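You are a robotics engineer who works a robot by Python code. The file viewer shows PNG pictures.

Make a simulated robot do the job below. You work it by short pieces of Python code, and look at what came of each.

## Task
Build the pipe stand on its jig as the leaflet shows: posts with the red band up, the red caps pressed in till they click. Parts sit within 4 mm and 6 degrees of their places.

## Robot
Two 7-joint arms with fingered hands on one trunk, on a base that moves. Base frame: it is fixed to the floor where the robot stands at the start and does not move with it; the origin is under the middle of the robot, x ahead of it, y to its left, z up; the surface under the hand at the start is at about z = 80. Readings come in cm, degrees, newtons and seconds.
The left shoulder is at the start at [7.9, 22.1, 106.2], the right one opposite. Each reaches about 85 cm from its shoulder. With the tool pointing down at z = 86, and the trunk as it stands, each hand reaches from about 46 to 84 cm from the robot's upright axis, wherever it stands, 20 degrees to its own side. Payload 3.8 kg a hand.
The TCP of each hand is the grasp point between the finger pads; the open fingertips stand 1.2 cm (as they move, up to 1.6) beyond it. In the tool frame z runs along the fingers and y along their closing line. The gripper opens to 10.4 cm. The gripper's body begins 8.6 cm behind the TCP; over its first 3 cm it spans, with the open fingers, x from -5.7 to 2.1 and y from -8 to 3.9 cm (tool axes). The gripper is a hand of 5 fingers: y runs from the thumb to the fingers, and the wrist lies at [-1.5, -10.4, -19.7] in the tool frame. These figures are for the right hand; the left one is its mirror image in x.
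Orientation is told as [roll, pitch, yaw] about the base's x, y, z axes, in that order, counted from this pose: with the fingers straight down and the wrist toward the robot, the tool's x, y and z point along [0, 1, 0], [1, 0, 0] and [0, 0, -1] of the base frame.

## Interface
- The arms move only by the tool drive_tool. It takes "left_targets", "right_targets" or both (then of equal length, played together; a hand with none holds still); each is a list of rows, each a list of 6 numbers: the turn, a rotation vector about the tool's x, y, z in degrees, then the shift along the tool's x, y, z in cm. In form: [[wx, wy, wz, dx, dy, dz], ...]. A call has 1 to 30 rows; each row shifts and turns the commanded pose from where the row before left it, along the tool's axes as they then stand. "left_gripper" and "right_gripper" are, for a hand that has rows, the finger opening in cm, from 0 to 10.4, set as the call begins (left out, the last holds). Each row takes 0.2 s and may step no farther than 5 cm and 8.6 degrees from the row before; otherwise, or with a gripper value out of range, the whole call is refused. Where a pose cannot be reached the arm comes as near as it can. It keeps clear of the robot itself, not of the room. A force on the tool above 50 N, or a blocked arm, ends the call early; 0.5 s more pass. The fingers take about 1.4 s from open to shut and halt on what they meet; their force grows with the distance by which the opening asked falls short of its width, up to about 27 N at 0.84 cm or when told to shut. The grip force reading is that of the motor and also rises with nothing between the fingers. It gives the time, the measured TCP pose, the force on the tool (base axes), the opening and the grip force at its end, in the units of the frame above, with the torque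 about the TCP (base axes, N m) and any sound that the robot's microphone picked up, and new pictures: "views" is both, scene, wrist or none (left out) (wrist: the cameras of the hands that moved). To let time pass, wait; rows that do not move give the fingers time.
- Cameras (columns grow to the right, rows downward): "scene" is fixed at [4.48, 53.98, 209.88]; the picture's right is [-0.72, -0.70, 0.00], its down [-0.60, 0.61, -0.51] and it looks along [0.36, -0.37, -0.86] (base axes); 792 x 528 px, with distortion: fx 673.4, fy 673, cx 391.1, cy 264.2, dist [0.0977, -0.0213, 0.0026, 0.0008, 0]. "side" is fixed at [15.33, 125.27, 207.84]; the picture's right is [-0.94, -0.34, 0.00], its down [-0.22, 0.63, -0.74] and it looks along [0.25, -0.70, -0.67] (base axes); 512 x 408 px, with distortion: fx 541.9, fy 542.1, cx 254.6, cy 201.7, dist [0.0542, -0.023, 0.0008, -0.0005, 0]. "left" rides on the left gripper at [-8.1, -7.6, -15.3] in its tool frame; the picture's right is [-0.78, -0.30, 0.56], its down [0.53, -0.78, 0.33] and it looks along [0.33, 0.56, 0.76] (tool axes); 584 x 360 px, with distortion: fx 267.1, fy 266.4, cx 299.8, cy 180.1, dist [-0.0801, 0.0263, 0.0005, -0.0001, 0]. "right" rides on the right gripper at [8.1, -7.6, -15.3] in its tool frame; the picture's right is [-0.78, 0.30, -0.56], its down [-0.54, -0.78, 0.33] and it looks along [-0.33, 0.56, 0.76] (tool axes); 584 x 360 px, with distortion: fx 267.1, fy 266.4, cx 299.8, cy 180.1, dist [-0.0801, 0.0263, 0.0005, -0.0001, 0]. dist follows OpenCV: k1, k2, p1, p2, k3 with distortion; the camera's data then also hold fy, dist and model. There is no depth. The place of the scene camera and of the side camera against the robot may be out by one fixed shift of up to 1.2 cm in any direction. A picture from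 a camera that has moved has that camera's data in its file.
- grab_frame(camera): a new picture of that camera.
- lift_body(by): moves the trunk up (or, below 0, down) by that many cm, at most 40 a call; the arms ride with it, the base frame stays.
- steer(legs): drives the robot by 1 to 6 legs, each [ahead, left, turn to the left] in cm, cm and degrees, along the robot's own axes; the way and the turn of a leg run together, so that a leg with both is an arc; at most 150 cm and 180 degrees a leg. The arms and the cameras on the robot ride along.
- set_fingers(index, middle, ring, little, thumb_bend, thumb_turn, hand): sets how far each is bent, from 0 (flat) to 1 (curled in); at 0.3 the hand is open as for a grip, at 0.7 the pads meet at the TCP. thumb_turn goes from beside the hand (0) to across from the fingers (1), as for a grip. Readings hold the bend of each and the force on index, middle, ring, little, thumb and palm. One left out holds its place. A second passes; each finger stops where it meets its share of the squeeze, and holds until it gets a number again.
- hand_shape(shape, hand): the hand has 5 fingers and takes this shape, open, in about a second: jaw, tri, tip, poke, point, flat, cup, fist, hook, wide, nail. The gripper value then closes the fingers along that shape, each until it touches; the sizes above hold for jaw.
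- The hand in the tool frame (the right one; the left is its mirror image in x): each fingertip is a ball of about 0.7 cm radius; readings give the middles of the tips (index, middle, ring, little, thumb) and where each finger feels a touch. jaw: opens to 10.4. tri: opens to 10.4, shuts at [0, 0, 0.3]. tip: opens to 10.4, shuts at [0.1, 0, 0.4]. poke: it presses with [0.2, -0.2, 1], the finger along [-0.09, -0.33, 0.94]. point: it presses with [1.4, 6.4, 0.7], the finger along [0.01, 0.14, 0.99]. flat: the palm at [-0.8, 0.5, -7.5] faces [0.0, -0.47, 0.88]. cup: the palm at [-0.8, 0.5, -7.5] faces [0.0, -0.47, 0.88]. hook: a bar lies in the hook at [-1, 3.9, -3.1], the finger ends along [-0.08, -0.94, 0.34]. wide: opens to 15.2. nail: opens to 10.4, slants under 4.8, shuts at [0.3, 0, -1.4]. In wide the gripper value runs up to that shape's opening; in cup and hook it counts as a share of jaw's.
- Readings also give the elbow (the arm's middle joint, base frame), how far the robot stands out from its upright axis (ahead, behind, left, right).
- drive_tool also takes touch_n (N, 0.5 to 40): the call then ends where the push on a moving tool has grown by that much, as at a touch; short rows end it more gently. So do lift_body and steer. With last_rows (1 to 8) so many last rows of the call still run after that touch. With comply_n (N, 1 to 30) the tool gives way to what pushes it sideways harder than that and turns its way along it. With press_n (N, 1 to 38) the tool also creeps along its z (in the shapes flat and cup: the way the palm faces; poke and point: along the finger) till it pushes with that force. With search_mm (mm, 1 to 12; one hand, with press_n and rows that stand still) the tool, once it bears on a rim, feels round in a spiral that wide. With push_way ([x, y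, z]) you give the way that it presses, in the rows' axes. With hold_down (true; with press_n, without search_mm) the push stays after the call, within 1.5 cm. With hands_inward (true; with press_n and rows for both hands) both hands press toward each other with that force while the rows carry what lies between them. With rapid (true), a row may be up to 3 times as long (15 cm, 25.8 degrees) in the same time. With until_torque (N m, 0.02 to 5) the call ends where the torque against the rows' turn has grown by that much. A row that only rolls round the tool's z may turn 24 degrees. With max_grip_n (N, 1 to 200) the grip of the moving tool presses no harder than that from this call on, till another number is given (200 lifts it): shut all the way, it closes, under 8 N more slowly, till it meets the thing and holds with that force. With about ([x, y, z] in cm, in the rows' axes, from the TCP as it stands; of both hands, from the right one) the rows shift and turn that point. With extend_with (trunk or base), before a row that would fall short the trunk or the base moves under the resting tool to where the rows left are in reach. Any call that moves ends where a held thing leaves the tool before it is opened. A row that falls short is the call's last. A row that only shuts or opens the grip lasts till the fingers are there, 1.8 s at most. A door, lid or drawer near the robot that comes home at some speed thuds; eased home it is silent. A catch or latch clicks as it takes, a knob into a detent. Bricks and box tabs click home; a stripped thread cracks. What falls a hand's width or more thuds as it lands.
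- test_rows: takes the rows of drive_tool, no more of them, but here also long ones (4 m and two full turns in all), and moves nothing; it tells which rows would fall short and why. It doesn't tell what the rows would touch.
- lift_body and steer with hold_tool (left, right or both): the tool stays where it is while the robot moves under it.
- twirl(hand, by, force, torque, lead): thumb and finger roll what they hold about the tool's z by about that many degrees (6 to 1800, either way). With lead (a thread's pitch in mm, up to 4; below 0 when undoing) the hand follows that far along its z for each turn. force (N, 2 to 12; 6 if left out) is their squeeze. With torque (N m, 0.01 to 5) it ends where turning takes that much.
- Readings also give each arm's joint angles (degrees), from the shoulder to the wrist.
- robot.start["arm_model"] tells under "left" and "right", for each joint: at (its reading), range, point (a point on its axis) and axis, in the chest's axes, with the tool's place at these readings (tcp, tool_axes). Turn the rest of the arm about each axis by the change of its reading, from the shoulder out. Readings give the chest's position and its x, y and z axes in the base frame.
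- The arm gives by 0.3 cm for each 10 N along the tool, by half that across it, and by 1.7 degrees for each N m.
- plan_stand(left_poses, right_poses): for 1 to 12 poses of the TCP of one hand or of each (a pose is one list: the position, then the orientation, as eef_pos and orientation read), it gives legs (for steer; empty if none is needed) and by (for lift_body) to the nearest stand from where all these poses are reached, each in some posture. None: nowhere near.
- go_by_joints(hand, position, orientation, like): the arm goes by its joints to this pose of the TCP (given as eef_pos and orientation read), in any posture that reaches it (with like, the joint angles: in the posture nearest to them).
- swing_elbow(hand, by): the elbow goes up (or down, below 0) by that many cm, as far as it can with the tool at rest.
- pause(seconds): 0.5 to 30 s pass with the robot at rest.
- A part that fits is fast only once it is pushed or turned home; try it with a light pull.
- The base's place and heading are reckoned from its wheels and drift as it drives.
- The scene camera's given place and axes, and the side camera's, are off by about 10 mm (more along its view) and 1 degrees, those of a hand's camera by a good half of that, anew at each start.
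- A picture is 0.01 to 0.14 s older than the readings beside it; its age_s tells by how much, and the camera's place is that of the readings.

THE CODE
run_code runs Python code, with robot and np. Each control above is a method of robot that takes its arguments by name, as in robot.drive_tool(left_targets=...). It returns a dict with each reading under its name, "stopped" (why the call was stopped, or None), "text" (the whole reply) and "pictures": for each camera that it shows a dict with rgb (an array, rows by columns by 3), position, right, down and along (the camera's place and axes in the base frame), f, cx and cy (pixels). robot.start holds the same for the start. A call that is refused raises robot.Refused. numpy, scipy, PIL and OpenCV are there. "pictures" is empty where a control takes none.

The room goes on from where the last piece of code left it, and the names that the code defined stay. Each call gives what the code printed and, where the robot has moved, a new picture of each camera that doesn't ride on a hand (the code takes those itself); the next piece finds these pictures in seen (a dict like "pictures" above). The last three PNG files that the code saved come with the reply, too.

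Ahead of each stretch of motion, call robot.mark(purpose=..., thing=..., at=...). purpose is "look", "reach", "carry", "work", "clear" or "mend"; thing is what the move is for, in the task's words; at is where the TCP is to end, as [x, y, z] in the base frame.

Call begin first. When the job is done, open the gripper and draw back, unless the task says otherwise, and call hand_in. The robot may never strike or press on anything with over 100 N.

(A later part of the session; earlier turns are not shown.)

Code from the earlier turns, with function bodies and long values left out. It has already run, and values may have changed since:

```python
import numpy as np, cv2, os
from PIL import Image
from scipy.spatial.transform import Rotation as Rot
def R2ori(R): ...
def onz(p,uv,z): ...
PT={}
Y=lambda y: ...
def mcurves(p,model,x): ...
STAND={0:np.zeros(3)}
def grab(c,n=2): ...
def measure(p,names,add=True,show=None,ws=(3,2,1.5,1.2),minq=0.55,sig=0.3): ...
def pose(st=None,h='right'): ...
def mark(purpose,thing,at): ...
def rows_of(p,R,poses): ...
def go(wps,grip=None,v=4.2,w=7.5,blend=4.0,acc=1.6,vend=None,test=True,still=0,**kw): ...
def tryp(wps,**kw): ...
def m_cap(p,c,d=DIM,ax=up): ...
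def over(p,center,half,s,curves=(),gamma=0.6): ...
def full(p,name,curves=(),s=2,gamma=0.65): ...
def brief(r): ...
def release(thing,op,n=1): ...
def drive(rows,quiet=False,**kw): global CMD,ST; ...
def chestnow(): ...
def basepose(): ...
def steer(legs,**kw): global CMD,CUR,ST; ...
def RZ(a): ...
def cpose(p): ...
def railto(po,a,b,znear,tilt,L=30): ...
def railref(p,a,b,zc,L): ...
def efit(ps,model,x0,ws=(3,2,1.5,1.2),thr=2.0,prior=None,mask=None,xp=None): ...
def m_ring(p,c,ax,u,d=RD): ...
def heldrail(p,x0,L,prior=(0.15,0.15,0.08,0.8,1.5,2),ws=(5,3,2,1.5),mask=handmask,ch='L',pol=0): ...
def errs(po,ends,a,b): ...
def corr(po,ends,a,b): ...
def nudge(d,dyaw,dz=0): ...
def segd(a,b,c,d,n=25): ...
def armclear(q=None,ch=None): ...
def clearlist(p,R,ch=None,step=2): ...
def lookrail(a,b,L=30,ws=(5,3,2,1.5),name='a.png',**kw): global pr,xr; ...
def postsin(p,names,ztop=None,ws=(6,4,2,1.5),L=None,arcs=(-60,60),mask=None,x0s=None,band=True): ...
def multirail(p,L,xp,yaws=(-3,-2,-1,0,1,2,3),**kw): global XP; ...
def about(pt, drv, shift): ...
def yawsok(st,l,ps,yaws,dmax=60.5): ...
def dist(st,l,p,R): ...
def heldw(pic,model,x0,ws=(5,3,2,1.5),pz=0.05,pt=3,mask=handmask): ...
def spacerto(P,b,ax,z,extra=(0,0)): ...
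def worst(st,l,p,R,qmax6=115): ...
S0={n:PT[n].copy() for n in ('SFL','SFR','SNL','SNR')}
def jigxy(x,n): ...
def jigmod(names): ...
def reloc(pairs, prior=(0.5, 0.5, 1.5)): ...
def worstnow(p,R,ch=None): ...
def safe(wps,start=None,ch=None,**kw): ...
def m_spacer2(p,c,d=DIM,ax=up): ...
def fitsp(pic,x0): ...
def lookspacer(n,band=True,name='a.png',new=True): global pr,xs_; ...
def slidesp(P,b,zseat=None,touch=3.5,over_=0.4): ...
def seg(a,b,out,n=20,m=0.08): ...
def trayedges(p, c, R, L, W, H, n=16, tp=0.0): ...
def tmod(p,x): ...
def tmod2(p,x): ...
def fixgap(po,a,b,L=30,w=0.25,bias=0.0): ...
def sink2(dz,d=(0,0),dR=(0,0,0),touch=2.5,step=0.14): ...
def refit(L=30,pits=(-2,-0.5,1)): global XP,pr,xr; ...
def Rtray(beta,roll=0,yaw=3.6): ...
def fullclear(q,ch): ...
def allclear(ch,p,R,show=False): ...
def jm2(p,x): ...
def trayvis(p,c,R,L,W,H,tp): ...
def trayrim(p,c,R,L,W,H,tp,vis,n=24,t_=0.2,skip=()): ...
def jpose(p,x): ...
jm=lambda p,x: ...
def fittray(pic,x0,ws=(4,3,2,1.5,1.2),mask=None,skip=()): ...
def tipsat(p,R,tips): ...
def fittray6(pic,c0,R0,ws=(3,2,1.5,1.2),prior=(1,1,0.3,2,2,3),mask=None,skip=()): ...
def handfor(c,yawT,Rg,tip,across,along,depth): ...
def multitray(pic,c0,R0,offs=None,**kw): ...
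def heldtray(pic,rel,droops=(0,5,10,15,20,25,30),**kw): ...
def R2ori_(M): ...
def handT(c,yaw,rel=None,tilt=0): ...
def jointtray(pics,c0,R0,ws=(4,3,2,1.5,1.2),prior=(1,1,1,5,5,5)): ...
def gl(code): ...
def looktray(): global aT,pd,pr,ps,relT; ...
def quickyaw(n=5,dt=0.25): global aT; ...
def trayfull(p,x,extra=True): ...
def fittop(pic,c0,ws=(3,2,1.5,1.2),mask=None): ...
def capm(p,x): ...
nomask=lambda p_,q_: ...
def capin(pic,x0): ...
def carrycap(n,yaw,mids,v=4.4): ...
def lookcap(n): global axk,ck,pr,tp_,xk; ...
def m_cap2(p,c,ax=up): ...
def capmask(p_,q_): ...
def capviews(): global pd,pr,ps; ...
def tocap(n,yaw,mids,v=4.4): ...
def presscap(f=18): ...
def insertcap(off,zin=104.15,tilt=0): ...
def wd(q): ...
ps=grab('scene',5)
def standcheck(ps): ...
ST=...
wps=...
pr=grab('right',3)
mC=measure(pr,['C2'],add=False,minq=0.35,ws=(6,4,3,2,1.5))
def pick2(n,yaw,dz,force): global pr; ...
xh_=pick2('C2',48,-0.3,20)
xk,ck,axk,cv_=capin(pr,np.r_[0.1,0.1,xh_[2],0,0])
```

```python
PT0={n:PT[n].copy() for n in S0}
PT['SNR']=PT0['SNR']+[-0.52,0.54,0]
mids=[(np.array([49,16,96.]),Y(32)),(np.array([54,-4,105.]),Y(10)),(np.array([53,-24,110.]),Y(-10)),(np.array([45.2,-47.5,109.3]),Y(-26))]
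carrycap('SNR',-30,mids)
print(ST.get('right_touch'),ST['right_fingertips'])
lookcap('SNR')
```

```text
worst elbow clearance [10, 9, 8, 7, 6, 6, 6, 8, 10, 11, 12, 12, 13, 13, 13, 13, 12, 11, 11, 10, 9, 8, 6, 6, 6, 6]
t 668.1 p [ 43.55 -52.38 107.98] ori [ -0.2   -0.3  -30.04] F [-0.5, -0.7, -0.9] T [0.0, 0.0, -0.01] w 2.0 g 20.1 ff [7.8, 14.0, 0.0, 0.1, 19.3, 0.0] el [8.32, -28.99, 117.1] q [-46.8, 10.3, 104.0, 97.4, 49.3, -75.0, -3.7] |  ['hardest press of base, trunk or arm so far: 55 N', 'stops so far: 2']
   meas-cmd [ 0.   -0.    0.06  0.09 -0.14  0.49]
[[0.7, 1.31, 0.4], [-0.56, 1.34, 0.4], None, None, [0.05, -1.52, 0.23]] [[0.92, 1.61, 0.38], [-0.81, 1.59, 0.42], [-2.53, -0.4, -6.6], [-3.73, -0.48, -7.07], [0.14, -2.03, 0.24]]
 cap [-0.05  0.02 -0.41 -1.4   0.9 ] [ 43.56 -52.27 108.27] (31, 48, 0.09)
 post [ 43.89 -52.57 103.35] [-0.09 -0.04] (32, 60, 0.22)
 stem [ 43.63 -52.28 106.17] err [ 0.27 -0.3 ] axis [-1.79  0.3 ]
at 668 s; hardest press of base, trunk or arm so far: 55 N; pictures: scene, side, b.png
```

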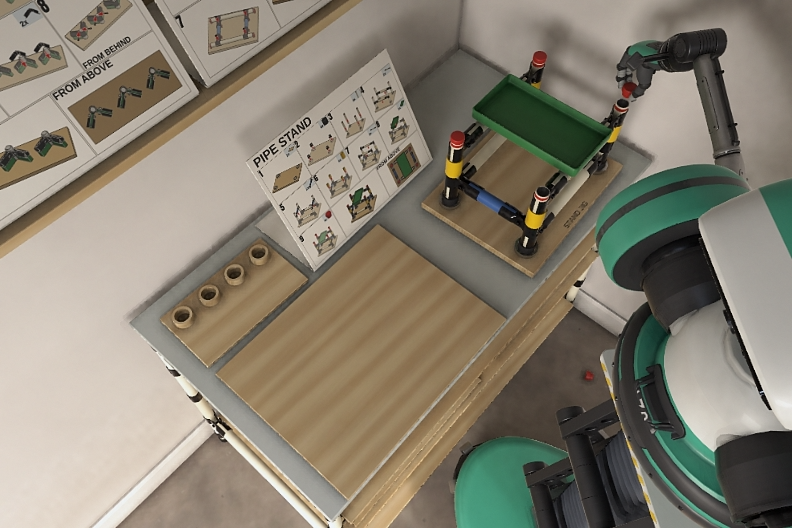

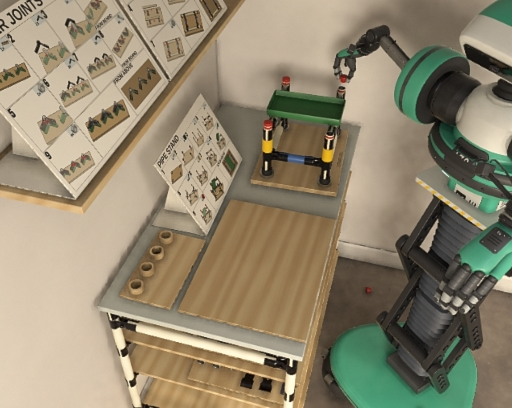

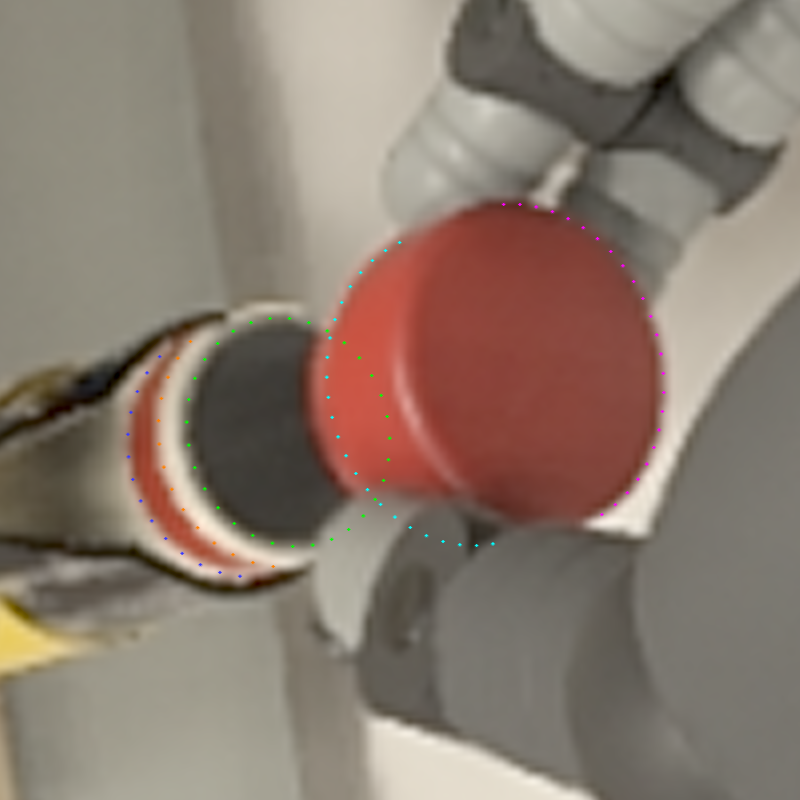

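```python
ok=insertcap((0.1,-0.1),104.15,tilt=4)
if ok:
    p,R=pose(); sh=np.r_[PT0['SNR'][:2]-tp_[:2],0]*0.95
    mark('mend','near right post',p+sh)
    drive(rows_of(p,R,[(p+sh*k/4,R) for k in range(1,5)])+[[0]*6]*2,touch_n=5); print(ST.get('right_mean force'),ST.get('right_touch'))
capviews(); PT['SNR']=PT0['SNR'].copy(); standcheck(ps)
```

```text
err [ 0.33 -0.38  0.  ]
t 670.4 p [ 43.93 -52.72 104.23] ori [ -3.    -2.6  -29.94] F [-0.2, -0.9, -0.2] T [-0.01, -0.01, 0.01] w 2.0 g 19.7 ff [8.0, 14.1, 0.1, 0.0, 19.2, 0.0] el [7.82, -27.53, 115.47] q [-43.7, 7.6, 100.2, 96.7, 44.8, -67.7, -5.6] |  ['hardest press of base, trunk or arm so far: 55 N', 'stops so far: 2']
   meas-cmd [0.07 0.05 0.14 0.42 0.15 0.52]
t 671.8 p [ 44.35 -53.12 104.15] ori [ -3.1   -2.7  -29.94] F [-0.9, 1.3, 2.6] T [-0.02, -0.02, 0.02] w 1.5 g 20.3 ff [8.6, 12.8, 0.0, 0.1, 18.7, 0.0] el [8.58, -28.16, 115.65] q [-43.8, 8.9, 100.1, 95.2, 44.7, -67.4, -5.8] |  ['hardest press of base, trunk or arm so far: 55 N', 'stops so far: 2']
   meas-cmd [-0.08  0.15  0.06  0.28  0.12  0.51]
[-0.41, 1.57, 2.6] [[0.81, 1.14, 0.24], [-0.77, 1.37, 0.62], None, None, [0.19, -1.31, 0.12]]
SFL [0.03 0.09] (24, 26, 0.1)
SFR [-0.28  0.01] (22, 26, 0.11)
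SNL [-0.03  0.15] (17, 26, 0.18)
SNR [-0.2   0.03] (15, 26, 0.22)
at 672 s; hardest press of base, trunk or arm so far: 55 N; pictures: scene, side, b.png
```

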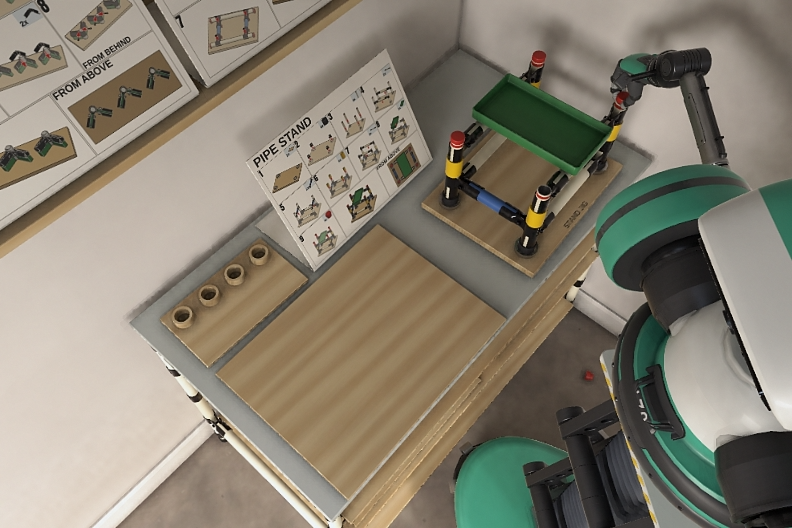

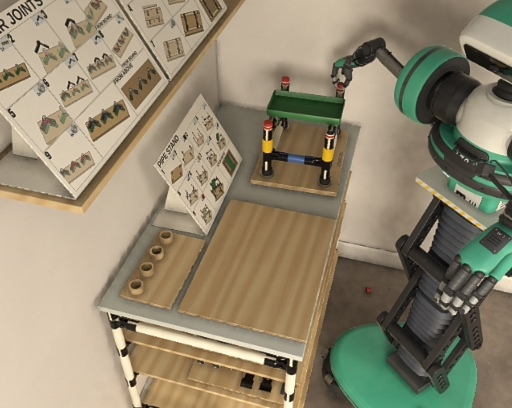

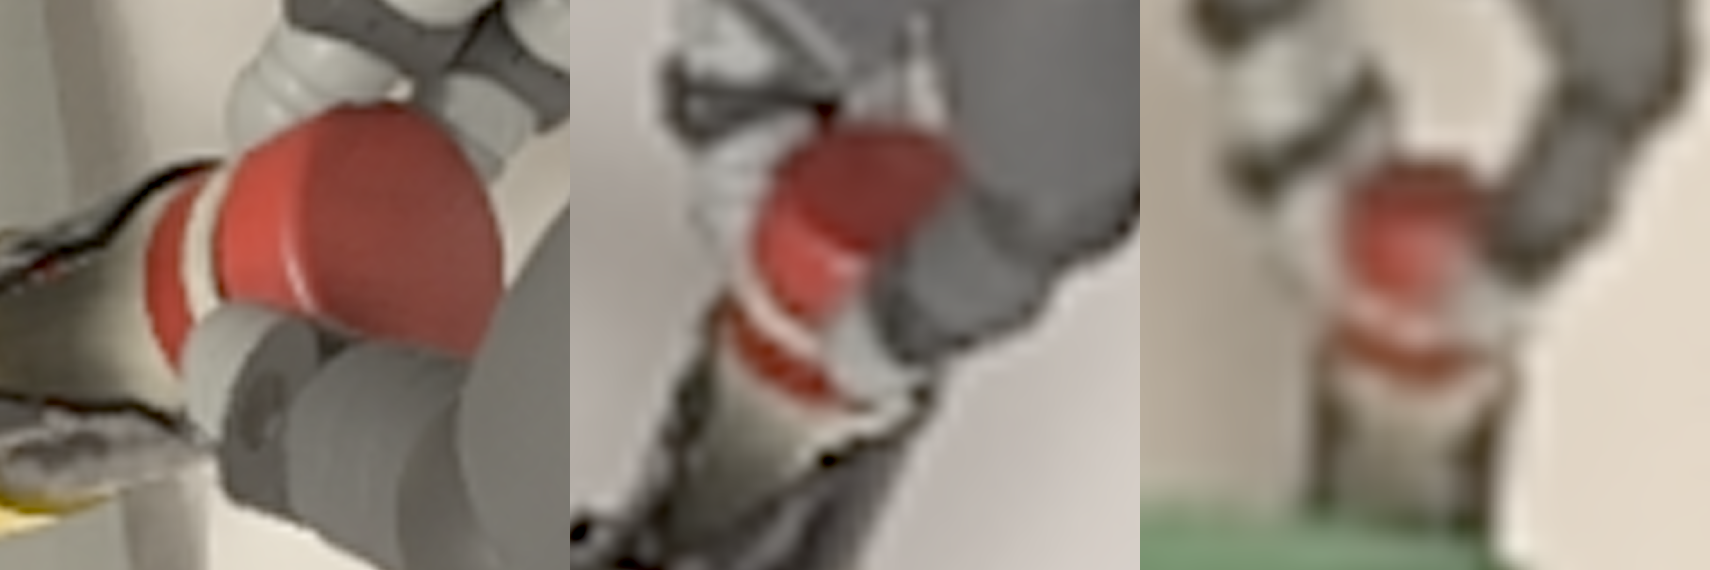

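```python
release('red cap',4.2,n=2); brief(ST)
p,R=pose()
fd=np.array([-0.09,-0.33,0.94]); fd/=np.linalg.norm(fd)
def Rpoke(yaw,frac=1.0):
    ax=np.cross(fd,[0,0,1.]); ang=np.degrees(np.arcsin(np.linalg.norm(ax)))
    return Y(yaw)@Rot.from_rotvec(ax/np.linalg.norm(ax)*ang*frac,degrees=True).as_matrix()
Rp=Rpoke(-30); print(Rp@fd,R2ori(Rp))
TIPP=np.array([0.2,-0.2,1.0])
hov=np.r_[PT0['SNR'][:2]+[-0.15,0],107.6]-Rp@TIPP
wps=[(p+[0,0,2.5],None),(hov,Rp)]
print(safe(wps,v=2,w=6,acc=0.9,blend=1)); print(tryp(wps,v=2,w=6,acc=0.9,blend=1)); print(allclear(chestnow(),hov-[0,0,3.5],Rp))
capviews()
```

```text
t 673.4 p [ 44.43 -53.12 104.15] ori [ -3.    -2.6  -29.94] F [-0.4, 0.4, -0.1] T [-0.02, -0.01, -0.01] w 4.36 g 0.2 ff [0.1, 0.0, 0.0, 0.0, 0.0, 0.0] el [8.58, -28.16, 115.65] q [-43.8, 8.9, 100.1, 95.1, 44.7, -67.3, -5.8] |  ['hardest press of base, trunk or arm so far: 55 N', 'stops so far: 2']
[-0.  0. -1.] [  5.47 -19.26 -30.93]
worst elbow clearance [6, 6, 6, 6, 6, 6]
5.705365052103467
6 every row is in reach
every row is in reach
right fingertips at the last pose, as now bent (base frame): [[45.4, -55.3, 109.2], [44.4, -56.8, 109.0], [38.9, -55.7, 113.3], [38.0, -56.6, 113.8], [40.4, -53.1, 107.3]]
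d45.1 n39 min[10.2 18.1  6.2 12.3] max19.7
at 673 s; hardest press of base, trunk or arm so far: 55 N; pictures: scene, side, b.png
```

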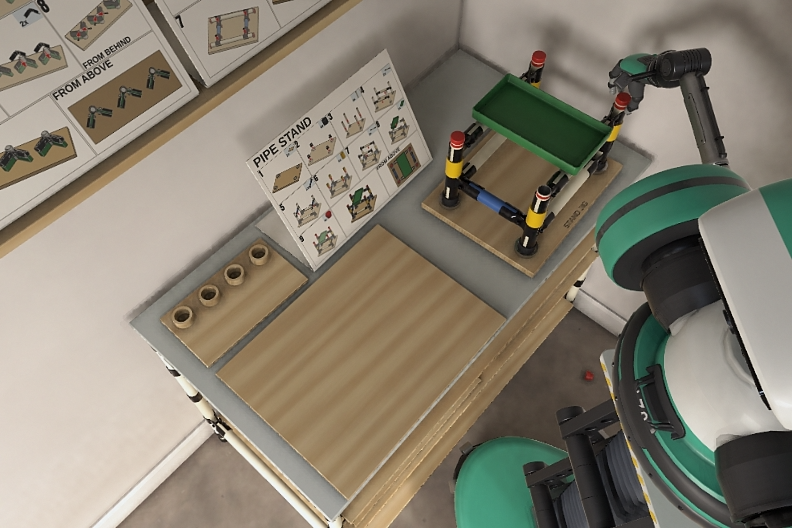

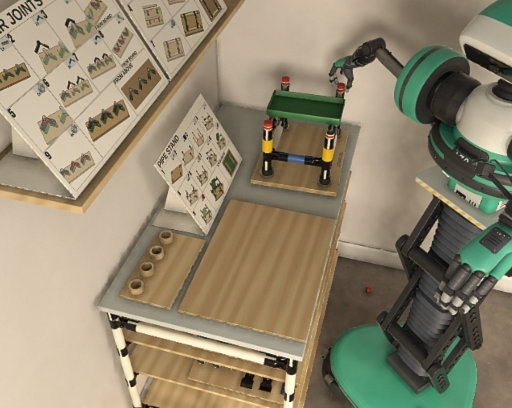

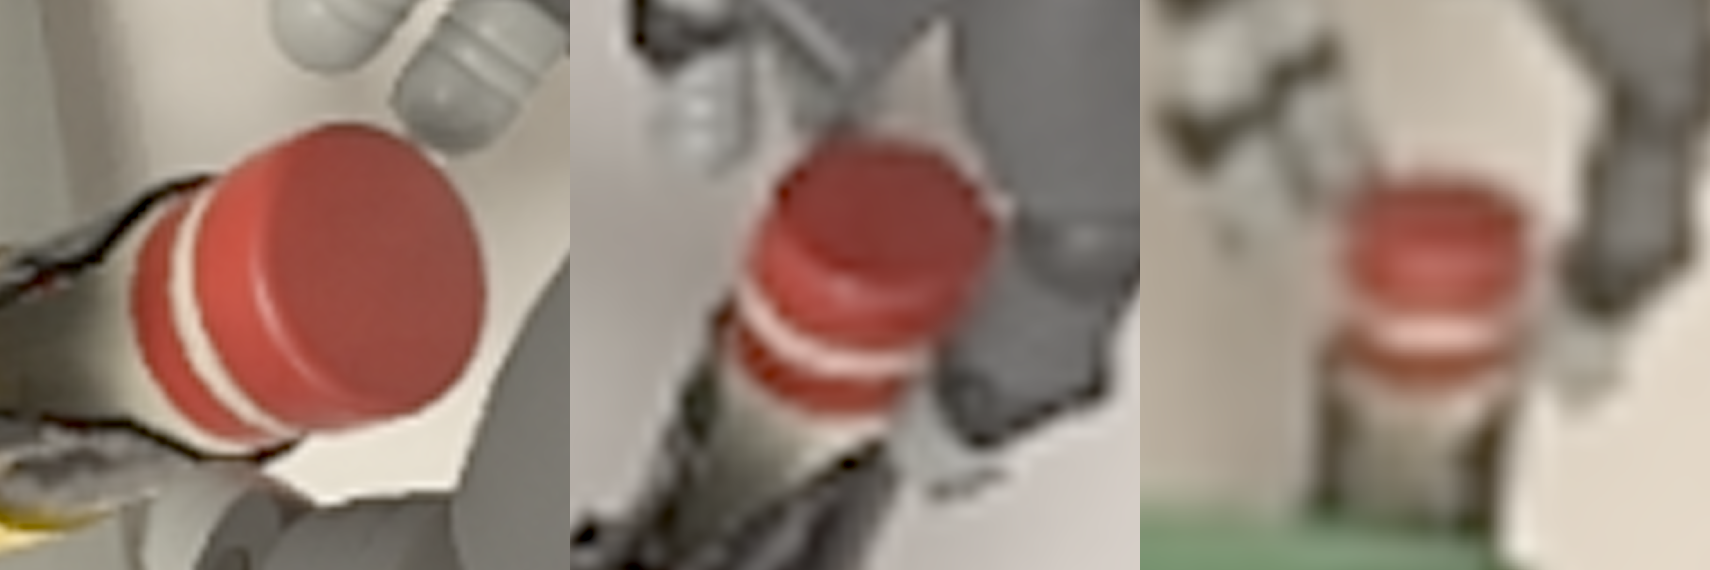

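```python
def capon(pic,c0,pz=0.15):
    mod=lambda q,x:m_cap(q,x)
    x=efit(pic,mod,c0,ws=(5,3,2,1.5),prior=[1,1,pz]); print(' capon',x,efit.q); return x
cc=capon(pr,np.r_[PT0['SNR'][:2]+[-0.1,0],104.45],0.02)
hov=np.r_[cc[:2],107.6]-Rp@TIPP
wps=[(p+[0,0,2.5],None),(hov,Rp)]
mark('reach','red cap',hov-[0,0,3.2])
go(wps,v=2,w=6,acc=0.9,blend=1)
ST=robot.hand_shape(shape='poke',hand='right'); brief(ST); print(ST['right_fingertips'])
pr=grab('right',3); cc=capon(pr,cc,0.02); full(pr,'a.png',mcurves(pr,lambda q,x:m_cap(q,x),cc))
tc_,Rc_=cpose(pr); print(np.array(ST['right_fingertips'])@Rc_.T+tc_)
```

```text
capon [ 44.39 -53.24 104.44] (28, 48, 0.24)
t 674.9 p [ 44.15 -53.37 108.59] ori [  5.2  -19.5  -31.04] F [-0.6, -0.1, 0.0] T [-0.01, -0.03, 0.02] w 4.36 g 0.1 ff [0.0, 0.1, 0.0, 0.0, 0.0, 0.0] el [6.53, -24.6, 113.8] q [-38.7, 1.8, 108.3, 100.8, 56.6, -57.1, -13.6] |  ['hardest press of base, trunk or arm so far: 55 N', 'stops so far: 2']
   meas-cmd [0.04 0.16 0.06 0.08 0.09 0.32]
t 676.5 p [ 44.11 -53.38 108.54] ori [  5.1  -19.3  -31.04] F [-0.3, -0.6, -0.5] T [0.01, -0.01, 0.03] w 0.0 g 0.1 ff [0.0, 0.0, 0.0, 0.1, 0.0, 0.1] el [6.53, -24.6, 113.8] q [-38.7, 1.8, 108.3, 100.8, 56.5, -57.2, -13.6] |  ['hardest press of base, trunk or arm so far: 55 N', 'stops so far: 2']
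[[0.14, 0.43, 0.42], [-0.94, -0.28, -4.43], [-2.46, -0.64, -4.9], [-3.97, -0.86, -5.6], [1.16, 0.01, -3.86]]
 capon [ 44.43 -53.21 104.43] (27, 48, 0.35)
[[ 44.65 -53.55 108.15]
 [ 41.95 -53.69 112.38]
 [ 40.76 -54.79 112.57]
 [ 39.62 -55.93 113.03]
 [ 43.4  -52.06 112.12]]
at 677 s; hardest press of base, trunk or arm so far: 55 N; pictures: scene, side, a.png
```

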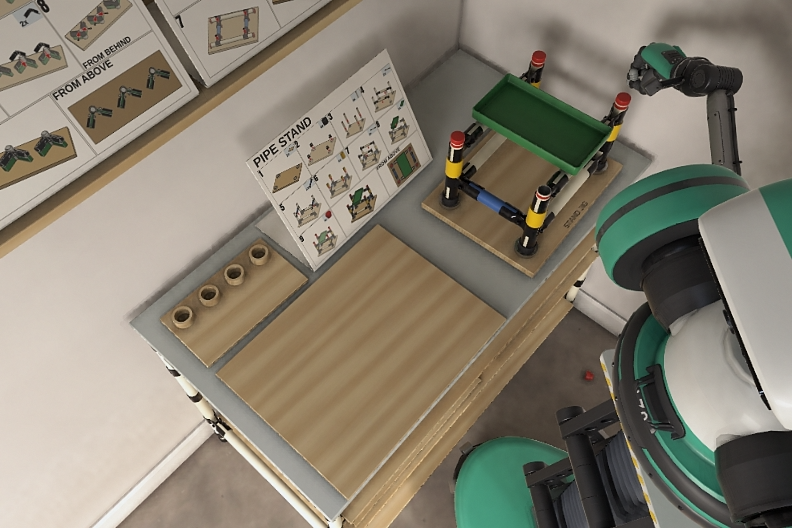

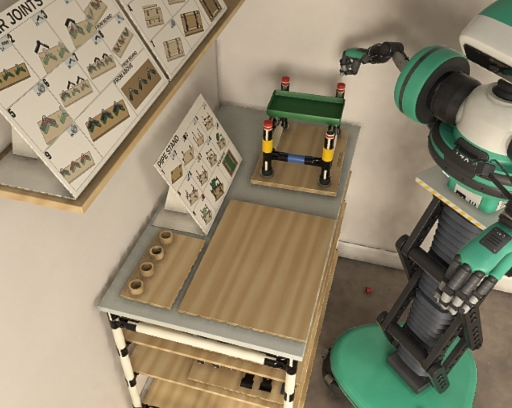

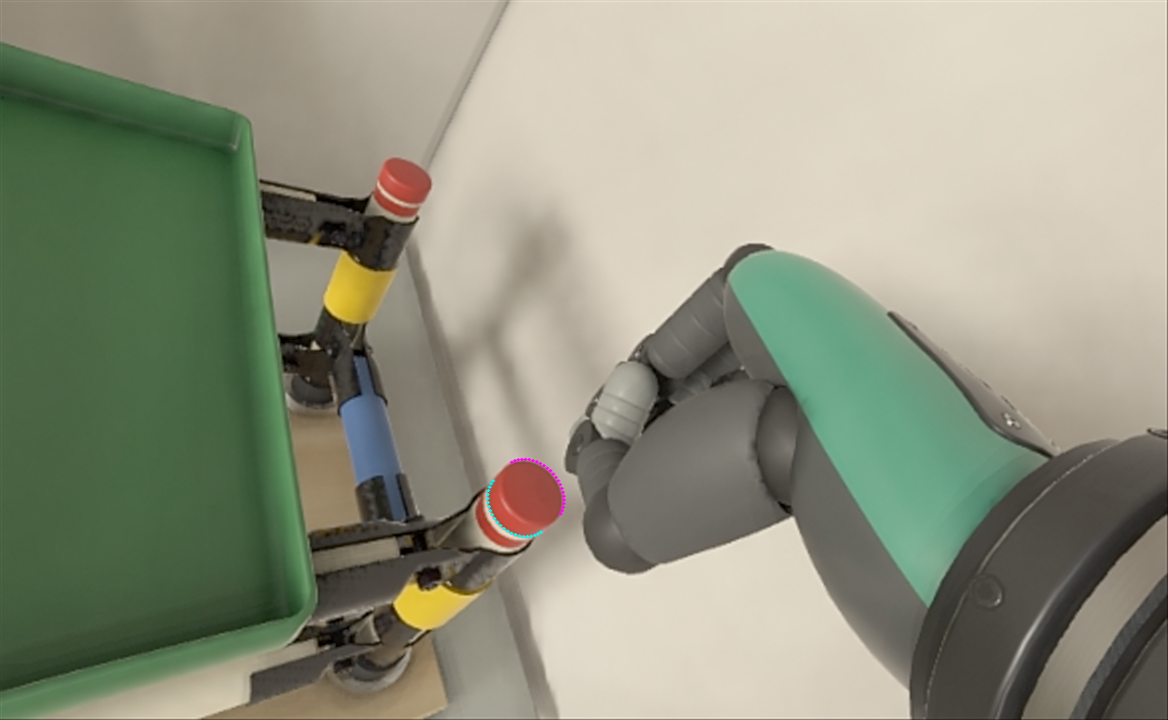

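```python
PRB=pr
def pokepress(xy,ztop,f=18):
    p,R=pose(); tip=p+R@np.array(ST['right_fingertips'][0])
    d_=np.r_[xy[:2]-tip[:2],0]*0.5+[0,0,ztop+0.7+0.6-tip[2]]
    mark('work','red cap',p+d_-[0,0,0.8])
    drive(rows_of(p,R,[(p+d_*k/2,R) for k in (1,2)]),quiet=True)
    p,R=pose(); tip=p+R@np.array(ST['right_fingertips'][0]); print('tip',tip,ST['right_fingertips'][0])
    d_=np.r_[xy[:2]-tip[:2],0]
    drive(rows_of(p,R,[(p+d_+[0,0,-0.25*k],R) for k in range(1,11)]),touch_n=f)
    p,R=pose(); print('tip',p+R@np.array(ST['right_fingertips'][0]),ST.get('right_touch'))
pokepress(np.array([44.42,-53.15]),104.45)
capviews()
```

```text
tip [ 44.2  -53.09 105.72] [0.23, 0.12, 0.28]
t 679.7 p [ 44.39 -53.37 105.46] ori [  5.4  -20.2  -31.04] F [-0.1, -0.2, 4.9] T [0.0, -0.04, 0.01] w 0.0 g 0.0 ff [5.0, 0.0, 0.1, 0.0, 0.0, 0.1] el [6.57, -24.01, 112.83] q [-36.4, 0.6, 106.3, 98.4, 56.7, -52.7, -17.1] | stopped in row 9 (right hand): the force on the tool changed by as much as was asked; the  ['heard: snap', 'hardest press of base, trunk or arm so far: 55 N', 'stops so far: 2']
tip [ 44.66 -53.24 105.17] [[0.17, 0.18, 1.01], None, None, None, None]
at 680 s; hardest press of base, trunk or arm so far: 55 N; pictures: scene, side, b.png
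```

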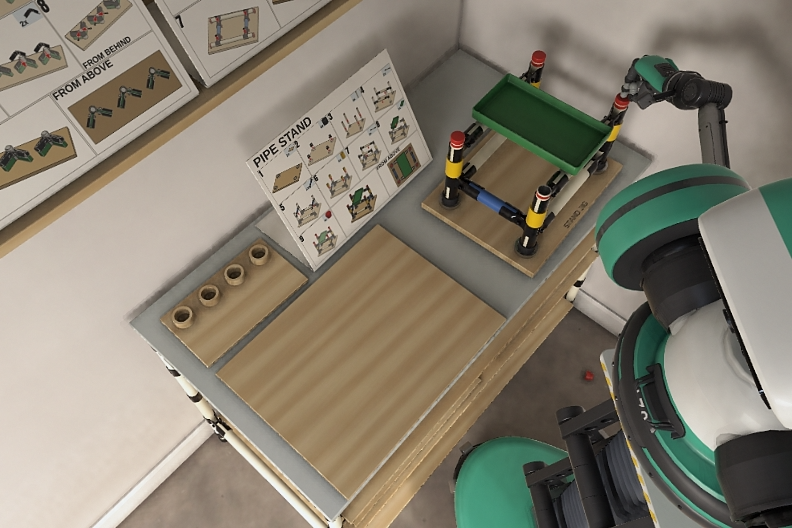

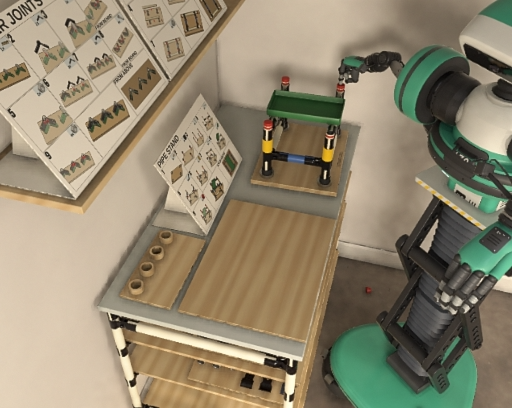

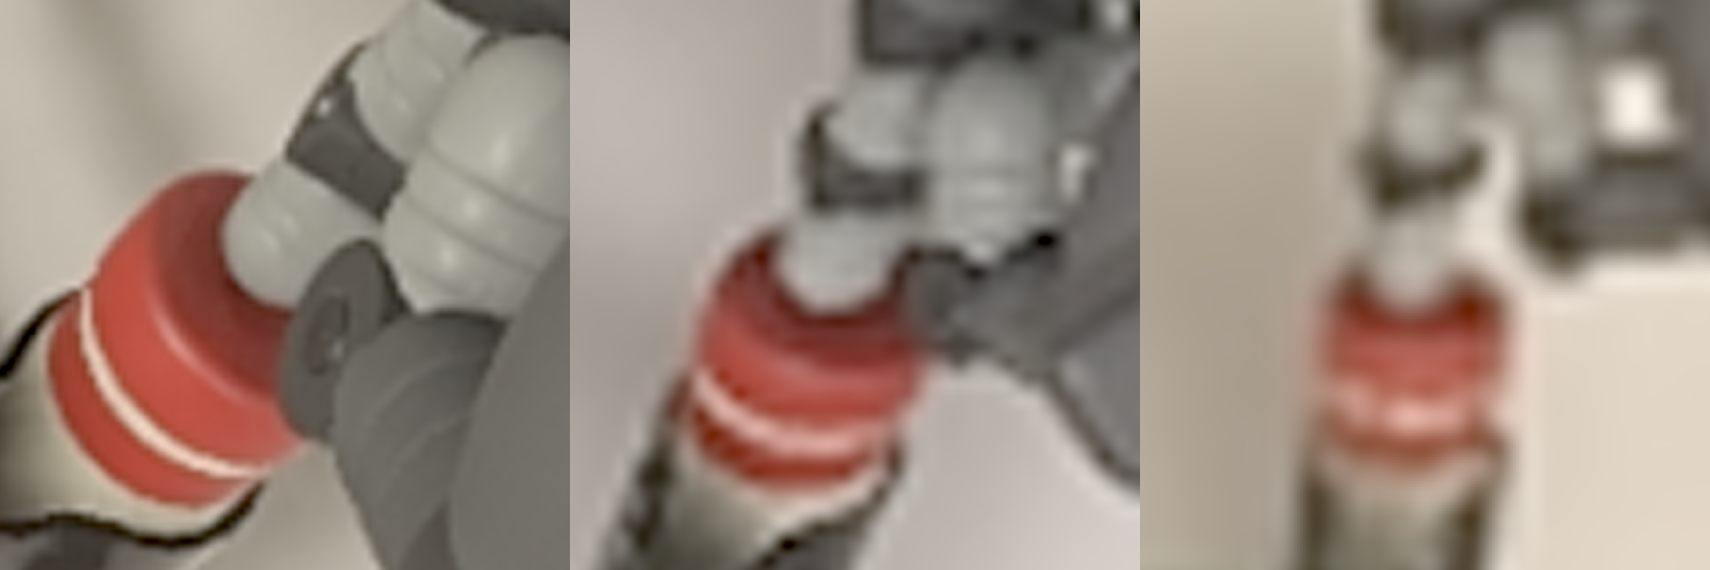

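```python
s0=robot.start['pictures']; print(s0.keys())
def startpic(c):
    q=dict(s0[c]); q['rgb']=q['rgb'].astype(np.float32); q['cam']=c; q['stand']=min(STAND); return q
full(startpic('side'),'a.png',s=2.5); full(startpic('scene'),'b.png',s=1.6)
full(grab('side',3),'c.png',s=2.5)
```

```text
dict_keys(['scene', 'right', 'left', 'side'])
at 680 s; hardest press of base, trunk or arm so far: 55 N; pictures: a.png, b.png, c.png
```

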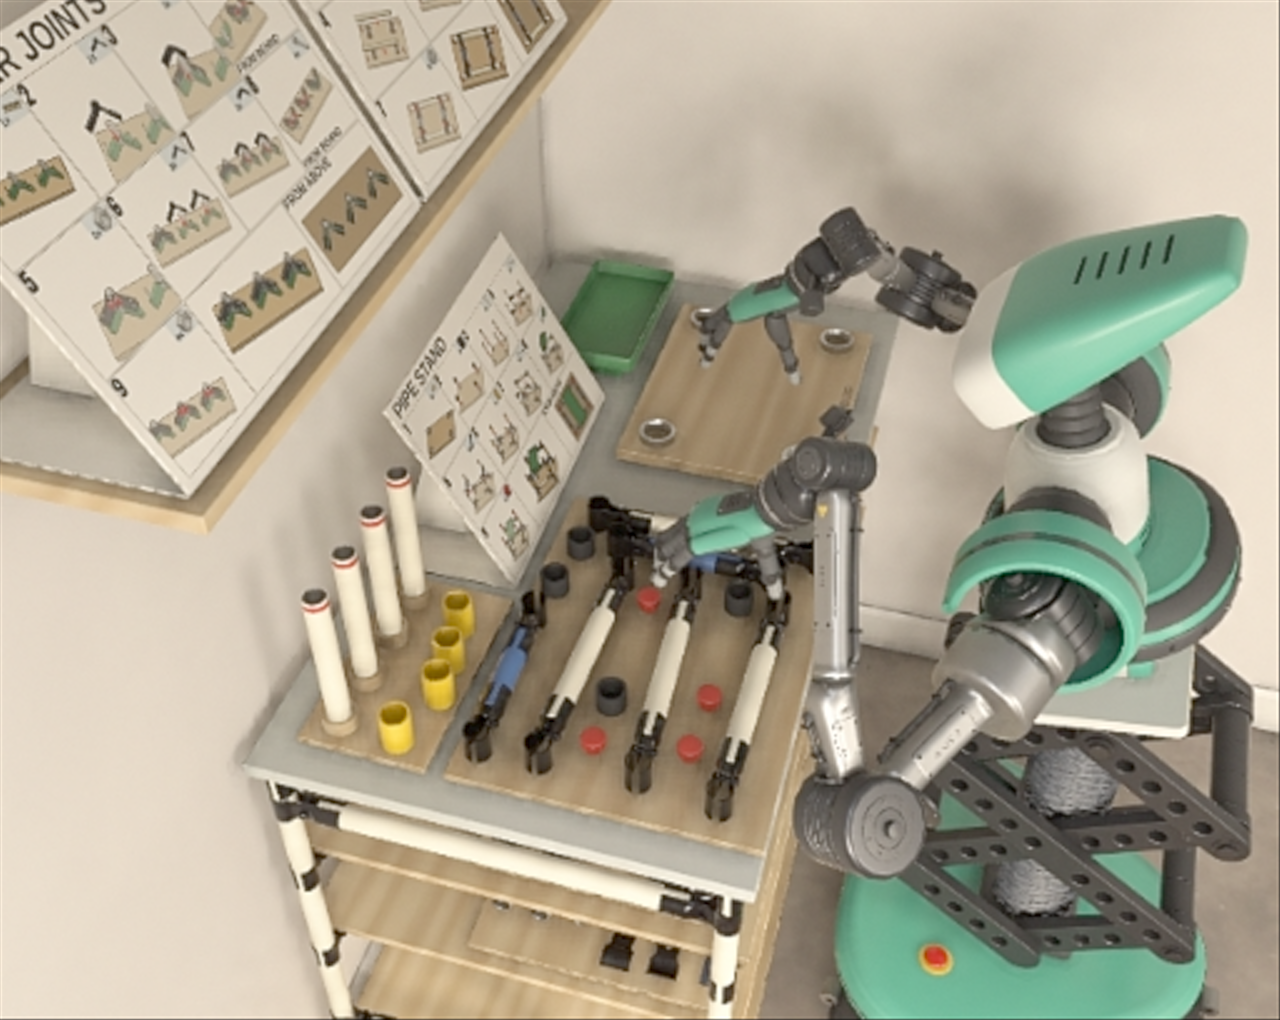

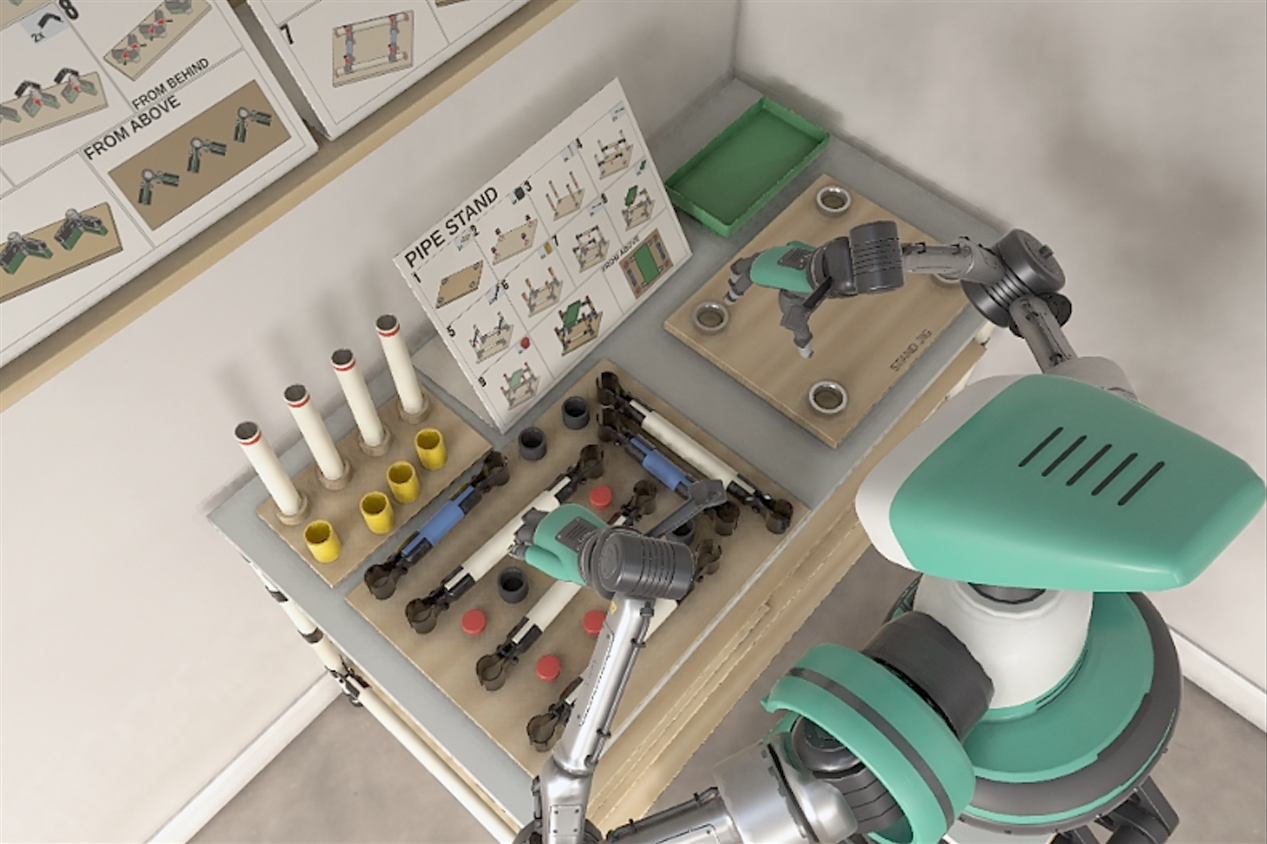

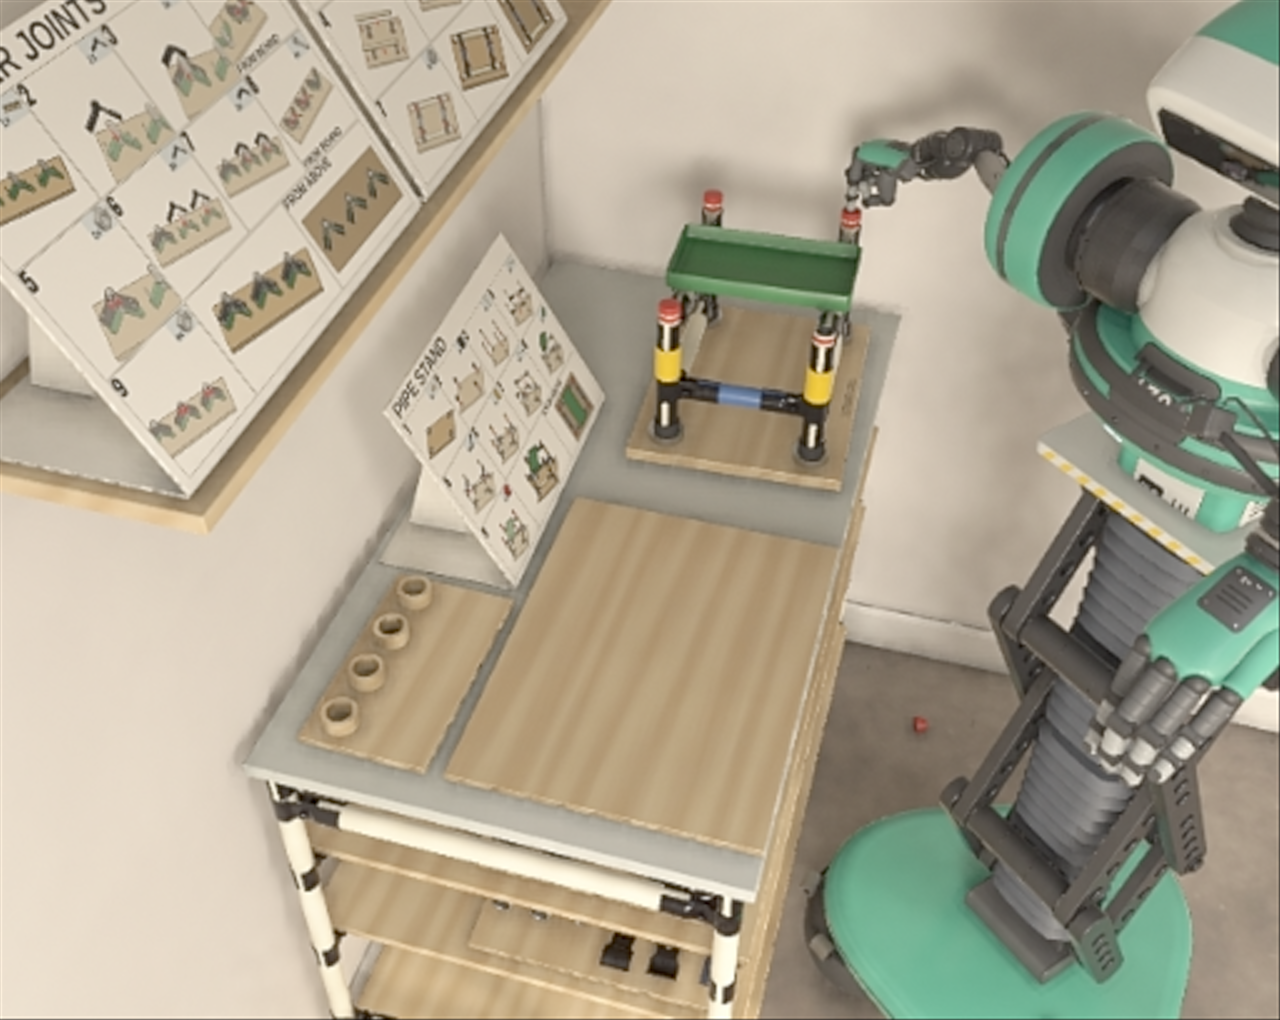

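```python
pd=grab('side',3); ps=grab('scene',3); sd=startpic('side'); sc=startpic('scene')
B=basepose()
def tobase(P,B): return (RZ(-B[2])@(np.array(P)-[B[0],B[1],0]))
# height of the base's rim from two cameras: outline tangent is approximate, so list for some heights
for z in (18,24,30):
    print('z',z)
    print(' now ',[tobase(onz(pd,np.array(uv)/2.5,z),B)[:2].round(0).tolist() for uv in [(940,808),(880,815),(835,850),(824,900),(840,960),(880,1018),(1190,930),(1170,870),(1165,1015)]])
    print(' scn ',[tobase(onz(ps,np.array(uv),z),B)[:2].round(0).tolist() for uv in [(565,452),(520,436),(485,440),(462,465),(455,495),(458,526)]])
    print(' strt',[onz(sd,np.array(uv)/2.5,z)[:2].round(0).tolist() for uv in [(845,880),(836,940),(850,1000),(1205,980),(1190,1015),(1160,880)]])
print('wheel',[tobase(onz(pd,np.array(uv)/2.5,7),B)[:2].round(0).tolist() for uv in [(808,885),(808,920),(820,960),(850,990)]])
print('skirting foot',[onz(pd,np.array(uv)/2.5,0)[:2].round(1).tolist() for uv in [(848,641),(1003,673),(1270,728)]])
print('skirting top',[onz(pd,np.array(uv)/2.5,9)[:2].round(1).tolist() for uv in [(848,601),(995,632)]])
print('low shelf edge',[[onz(ps,np.array(uv),z)[:2].round(1).tolist() for uv in [(572,305),(520,362),(452,445)]] for z in (15,25)])
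```

```text
z 18
 now  [[-10.0, -25.0], [-0.0, -30.0], [10.0, -29.0], [17.0, -23.0], [22.0, -13.0], [23.0, -3.0], [-26.0, 12.0], [-32.0, 3.0], [-12.0, 19.0]]
 scn  [[-11.0, -22.0], [1.0, -28.0], [11.0, -28.0], [18.0, -22.0], [22.0, -15.0], [23.0, -7.0]]
 strt [[23.0, 1.0], [22.0, 11.0], [18.0, 20.0], [-30.0, -1.0], [-29.0, 5.0], [-23.0, -17.0]]
z 24
 now  [[-6.0, -23.0], [3.0, -27.0], [13.0, -26.0], [20.0, -20.0], [25.0, -11.0], [25.0, -1.0], [-22.0, 13.0], [-28.0, 5.0], [-9.0, 20.0]]
 scn  [[-9.0, -21.0], [2.0, -27.0], [12.0, -27.0], [19.0, -21.0], [23.0, -13.0], [23.0, -6.0]]
 strt [[23.0, 5.0], [22.0, 15.0], [18.0, 23.0], [-29.0, 3.0], [-27.0, 9.0], [-22.0, -12.0]]
z 30
 now  [[-2.0, -20.0], [7.0, -24.0], [16.0, -23.0], [23.0, -17.0], [27.0, -9.0], [28.0, 1.0], [-18.0, 14.0], [-23.0, 6.0], [-5.0, 21.0]]
 scn  [[-7.0, -19.0], [3.0, -25.0], [13.0, -25.0], [20.0, -19.0], [23.0, -12.0], [24.0, -5.0]]
 strt [[23.0, 9.0], [22.0, 19.0], [18.0, 27.0], [-28.0, 7.0], [-26.0, 13.0], [-21.0, -8.0]]
wheel [[13.0, -31.0], [17.0, -26.0], [20.0, -19.0], [19.0, -13.0]]
skirting foot [[36.1, -65.6], [5.2, -67.8], [-44.3, -71.5]]
skirting top [[37.7, -67.9], [8.7, -69.6]]
low shelf edge [[[35.7, -57.5], [34.7, -30.4], [32.1, 3.4]], [[34.1, -51.8], [33.2, -26.0], [30.7, 6.0]]]
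at 680 s; hardest press of base, trunk or arm so far: 55 N; pictures: none, as the robot has not moved
```

```python
CMD=None; p,R=pose(); B=basepose()
def fromb(P,B=None):
    B=basepose() if B is None else B; return RZ(B[2])@np.array(P,float)+[B[0],B[1],0]
def Rhand(yaw,beta,roll=0): return Rtray(beta,roll,yaw)
Ppre=fromb([33,-45,110]); print(Ppre)
wps=[(p+[0,0,4.5],None),(np.array([52,-25,110.5]),Rhand(-15,-8)),(Ppre,Rhand(B[2]-45,0))]
print(safe(wps,v=4.4,w=7.5,acc=1.2,blend=3)); print(tryp(wps,v=4.4,w=7.5,acc=1.2,blend=3))
def leg(B0,B1):
    dth=B1[2]-B0[2]; d_=(RZ(-(B0[2]+dth/2))@np.r_[np.array(B1[:2])-B0[:2],0])[:2]/np.sinc(dth/360); return [float(d_[0]),float(d_[1]),float(dth)]
S1=np.array([-18,0,25.]); print(leg(B,S1),fromb([33,-45,110],S1))
```

```text
[ 52.96   4.04 110.  ]
worst elbow clearance [6, 6, 6, 8, 9, 10, 11, 12, 13, 14, 15, 15, 15, 14, 13, 10, 9, 8]
5.749942400612969
18 every row is in reach
every row is in reach
right fingertips at the last pose, as now bent (base frame): [[53.4, 2.6, 109.5], [53.2, 1.5, 114.5], [53.1, -0.2, 115.4], [53.0, -1.4, 116.0], [53.2, 3.0, 114.0]]
[-15.083148027649354, 5.685391438400668, -27.763817036297716] [ 30.93 -26.84 110.  ]
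at 680 s; hardest press of base, trunk or arm so far: 55 N; pictures: scene, side
```

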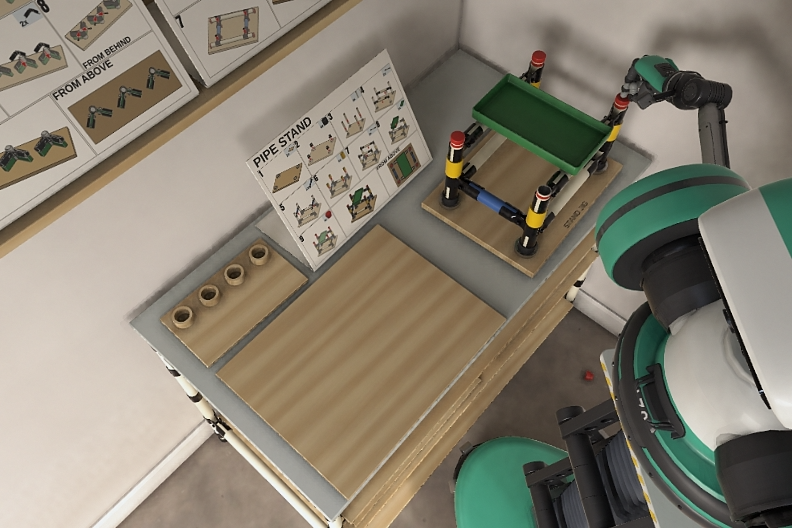

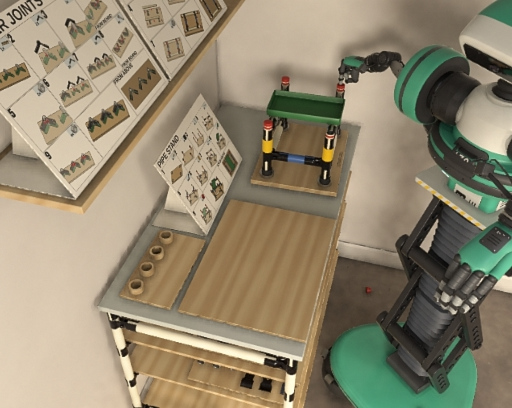

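```python
mark('clear','red cap',Ppre)
go(wps,v=4.4,w=7.5,acc=1.2,blend=3)
pr=grab('right',3); PRC=pr; full(pr,'a.png')
mark('mend','fallen red cap',[18.3,-48.1,3])
steer([leg(basepose(),S1)]); print(ST['stands out'])
pr=grab('right',3); full(pr,'b.png')
```

```text
t 683.8 p [ 53.04   4.25 109.88] ori [0.5  0.8  7.76] F [-0.1, 0.5, -0.4] T [0.02, 0.01, -0.01] w 0.0 g 0.0 ff [0.0, 0.0, 0.0, 0.1, 0.1, 0.1] el [25.41, -20.6, 111.54] q [-14.4, 30.1, 30.6, 134.5, 17.4, -100.0, 36.8] |  ['hardest press of base, trunk or arm so far: 55 N', 'stops so far: 2']
   meas-cmd [ 0.1   0.21 -0.12  0.42  0.85 -0.  ]
t 686.1 p [ 31.2  -26.46 109.97] ori [  0.4    0.6  -19.84] F [0.1, 0.7, -0.1] T [-0.04, 0.01, -0.04] w 0.0 g 0.1 ff [0.0, 0.0, 0.0, 0.0, 0.1, 0.1] el [-5.16, -34.87, 111.7] q [-14.4, 30.0, 30.8, 134.5, 17.5, -99.9, 36.8] |  ['hardest press of base, trunk or arm so far: 55 N', 'stops so far: 2']
base [-17.91   0.03  24.96]
[47.7, 38.4, 55.2, 51.1]
at 686 s; hardest press of base, trunk or arm so far: 55 N; pictures: scene, side, a.png, b.png
```

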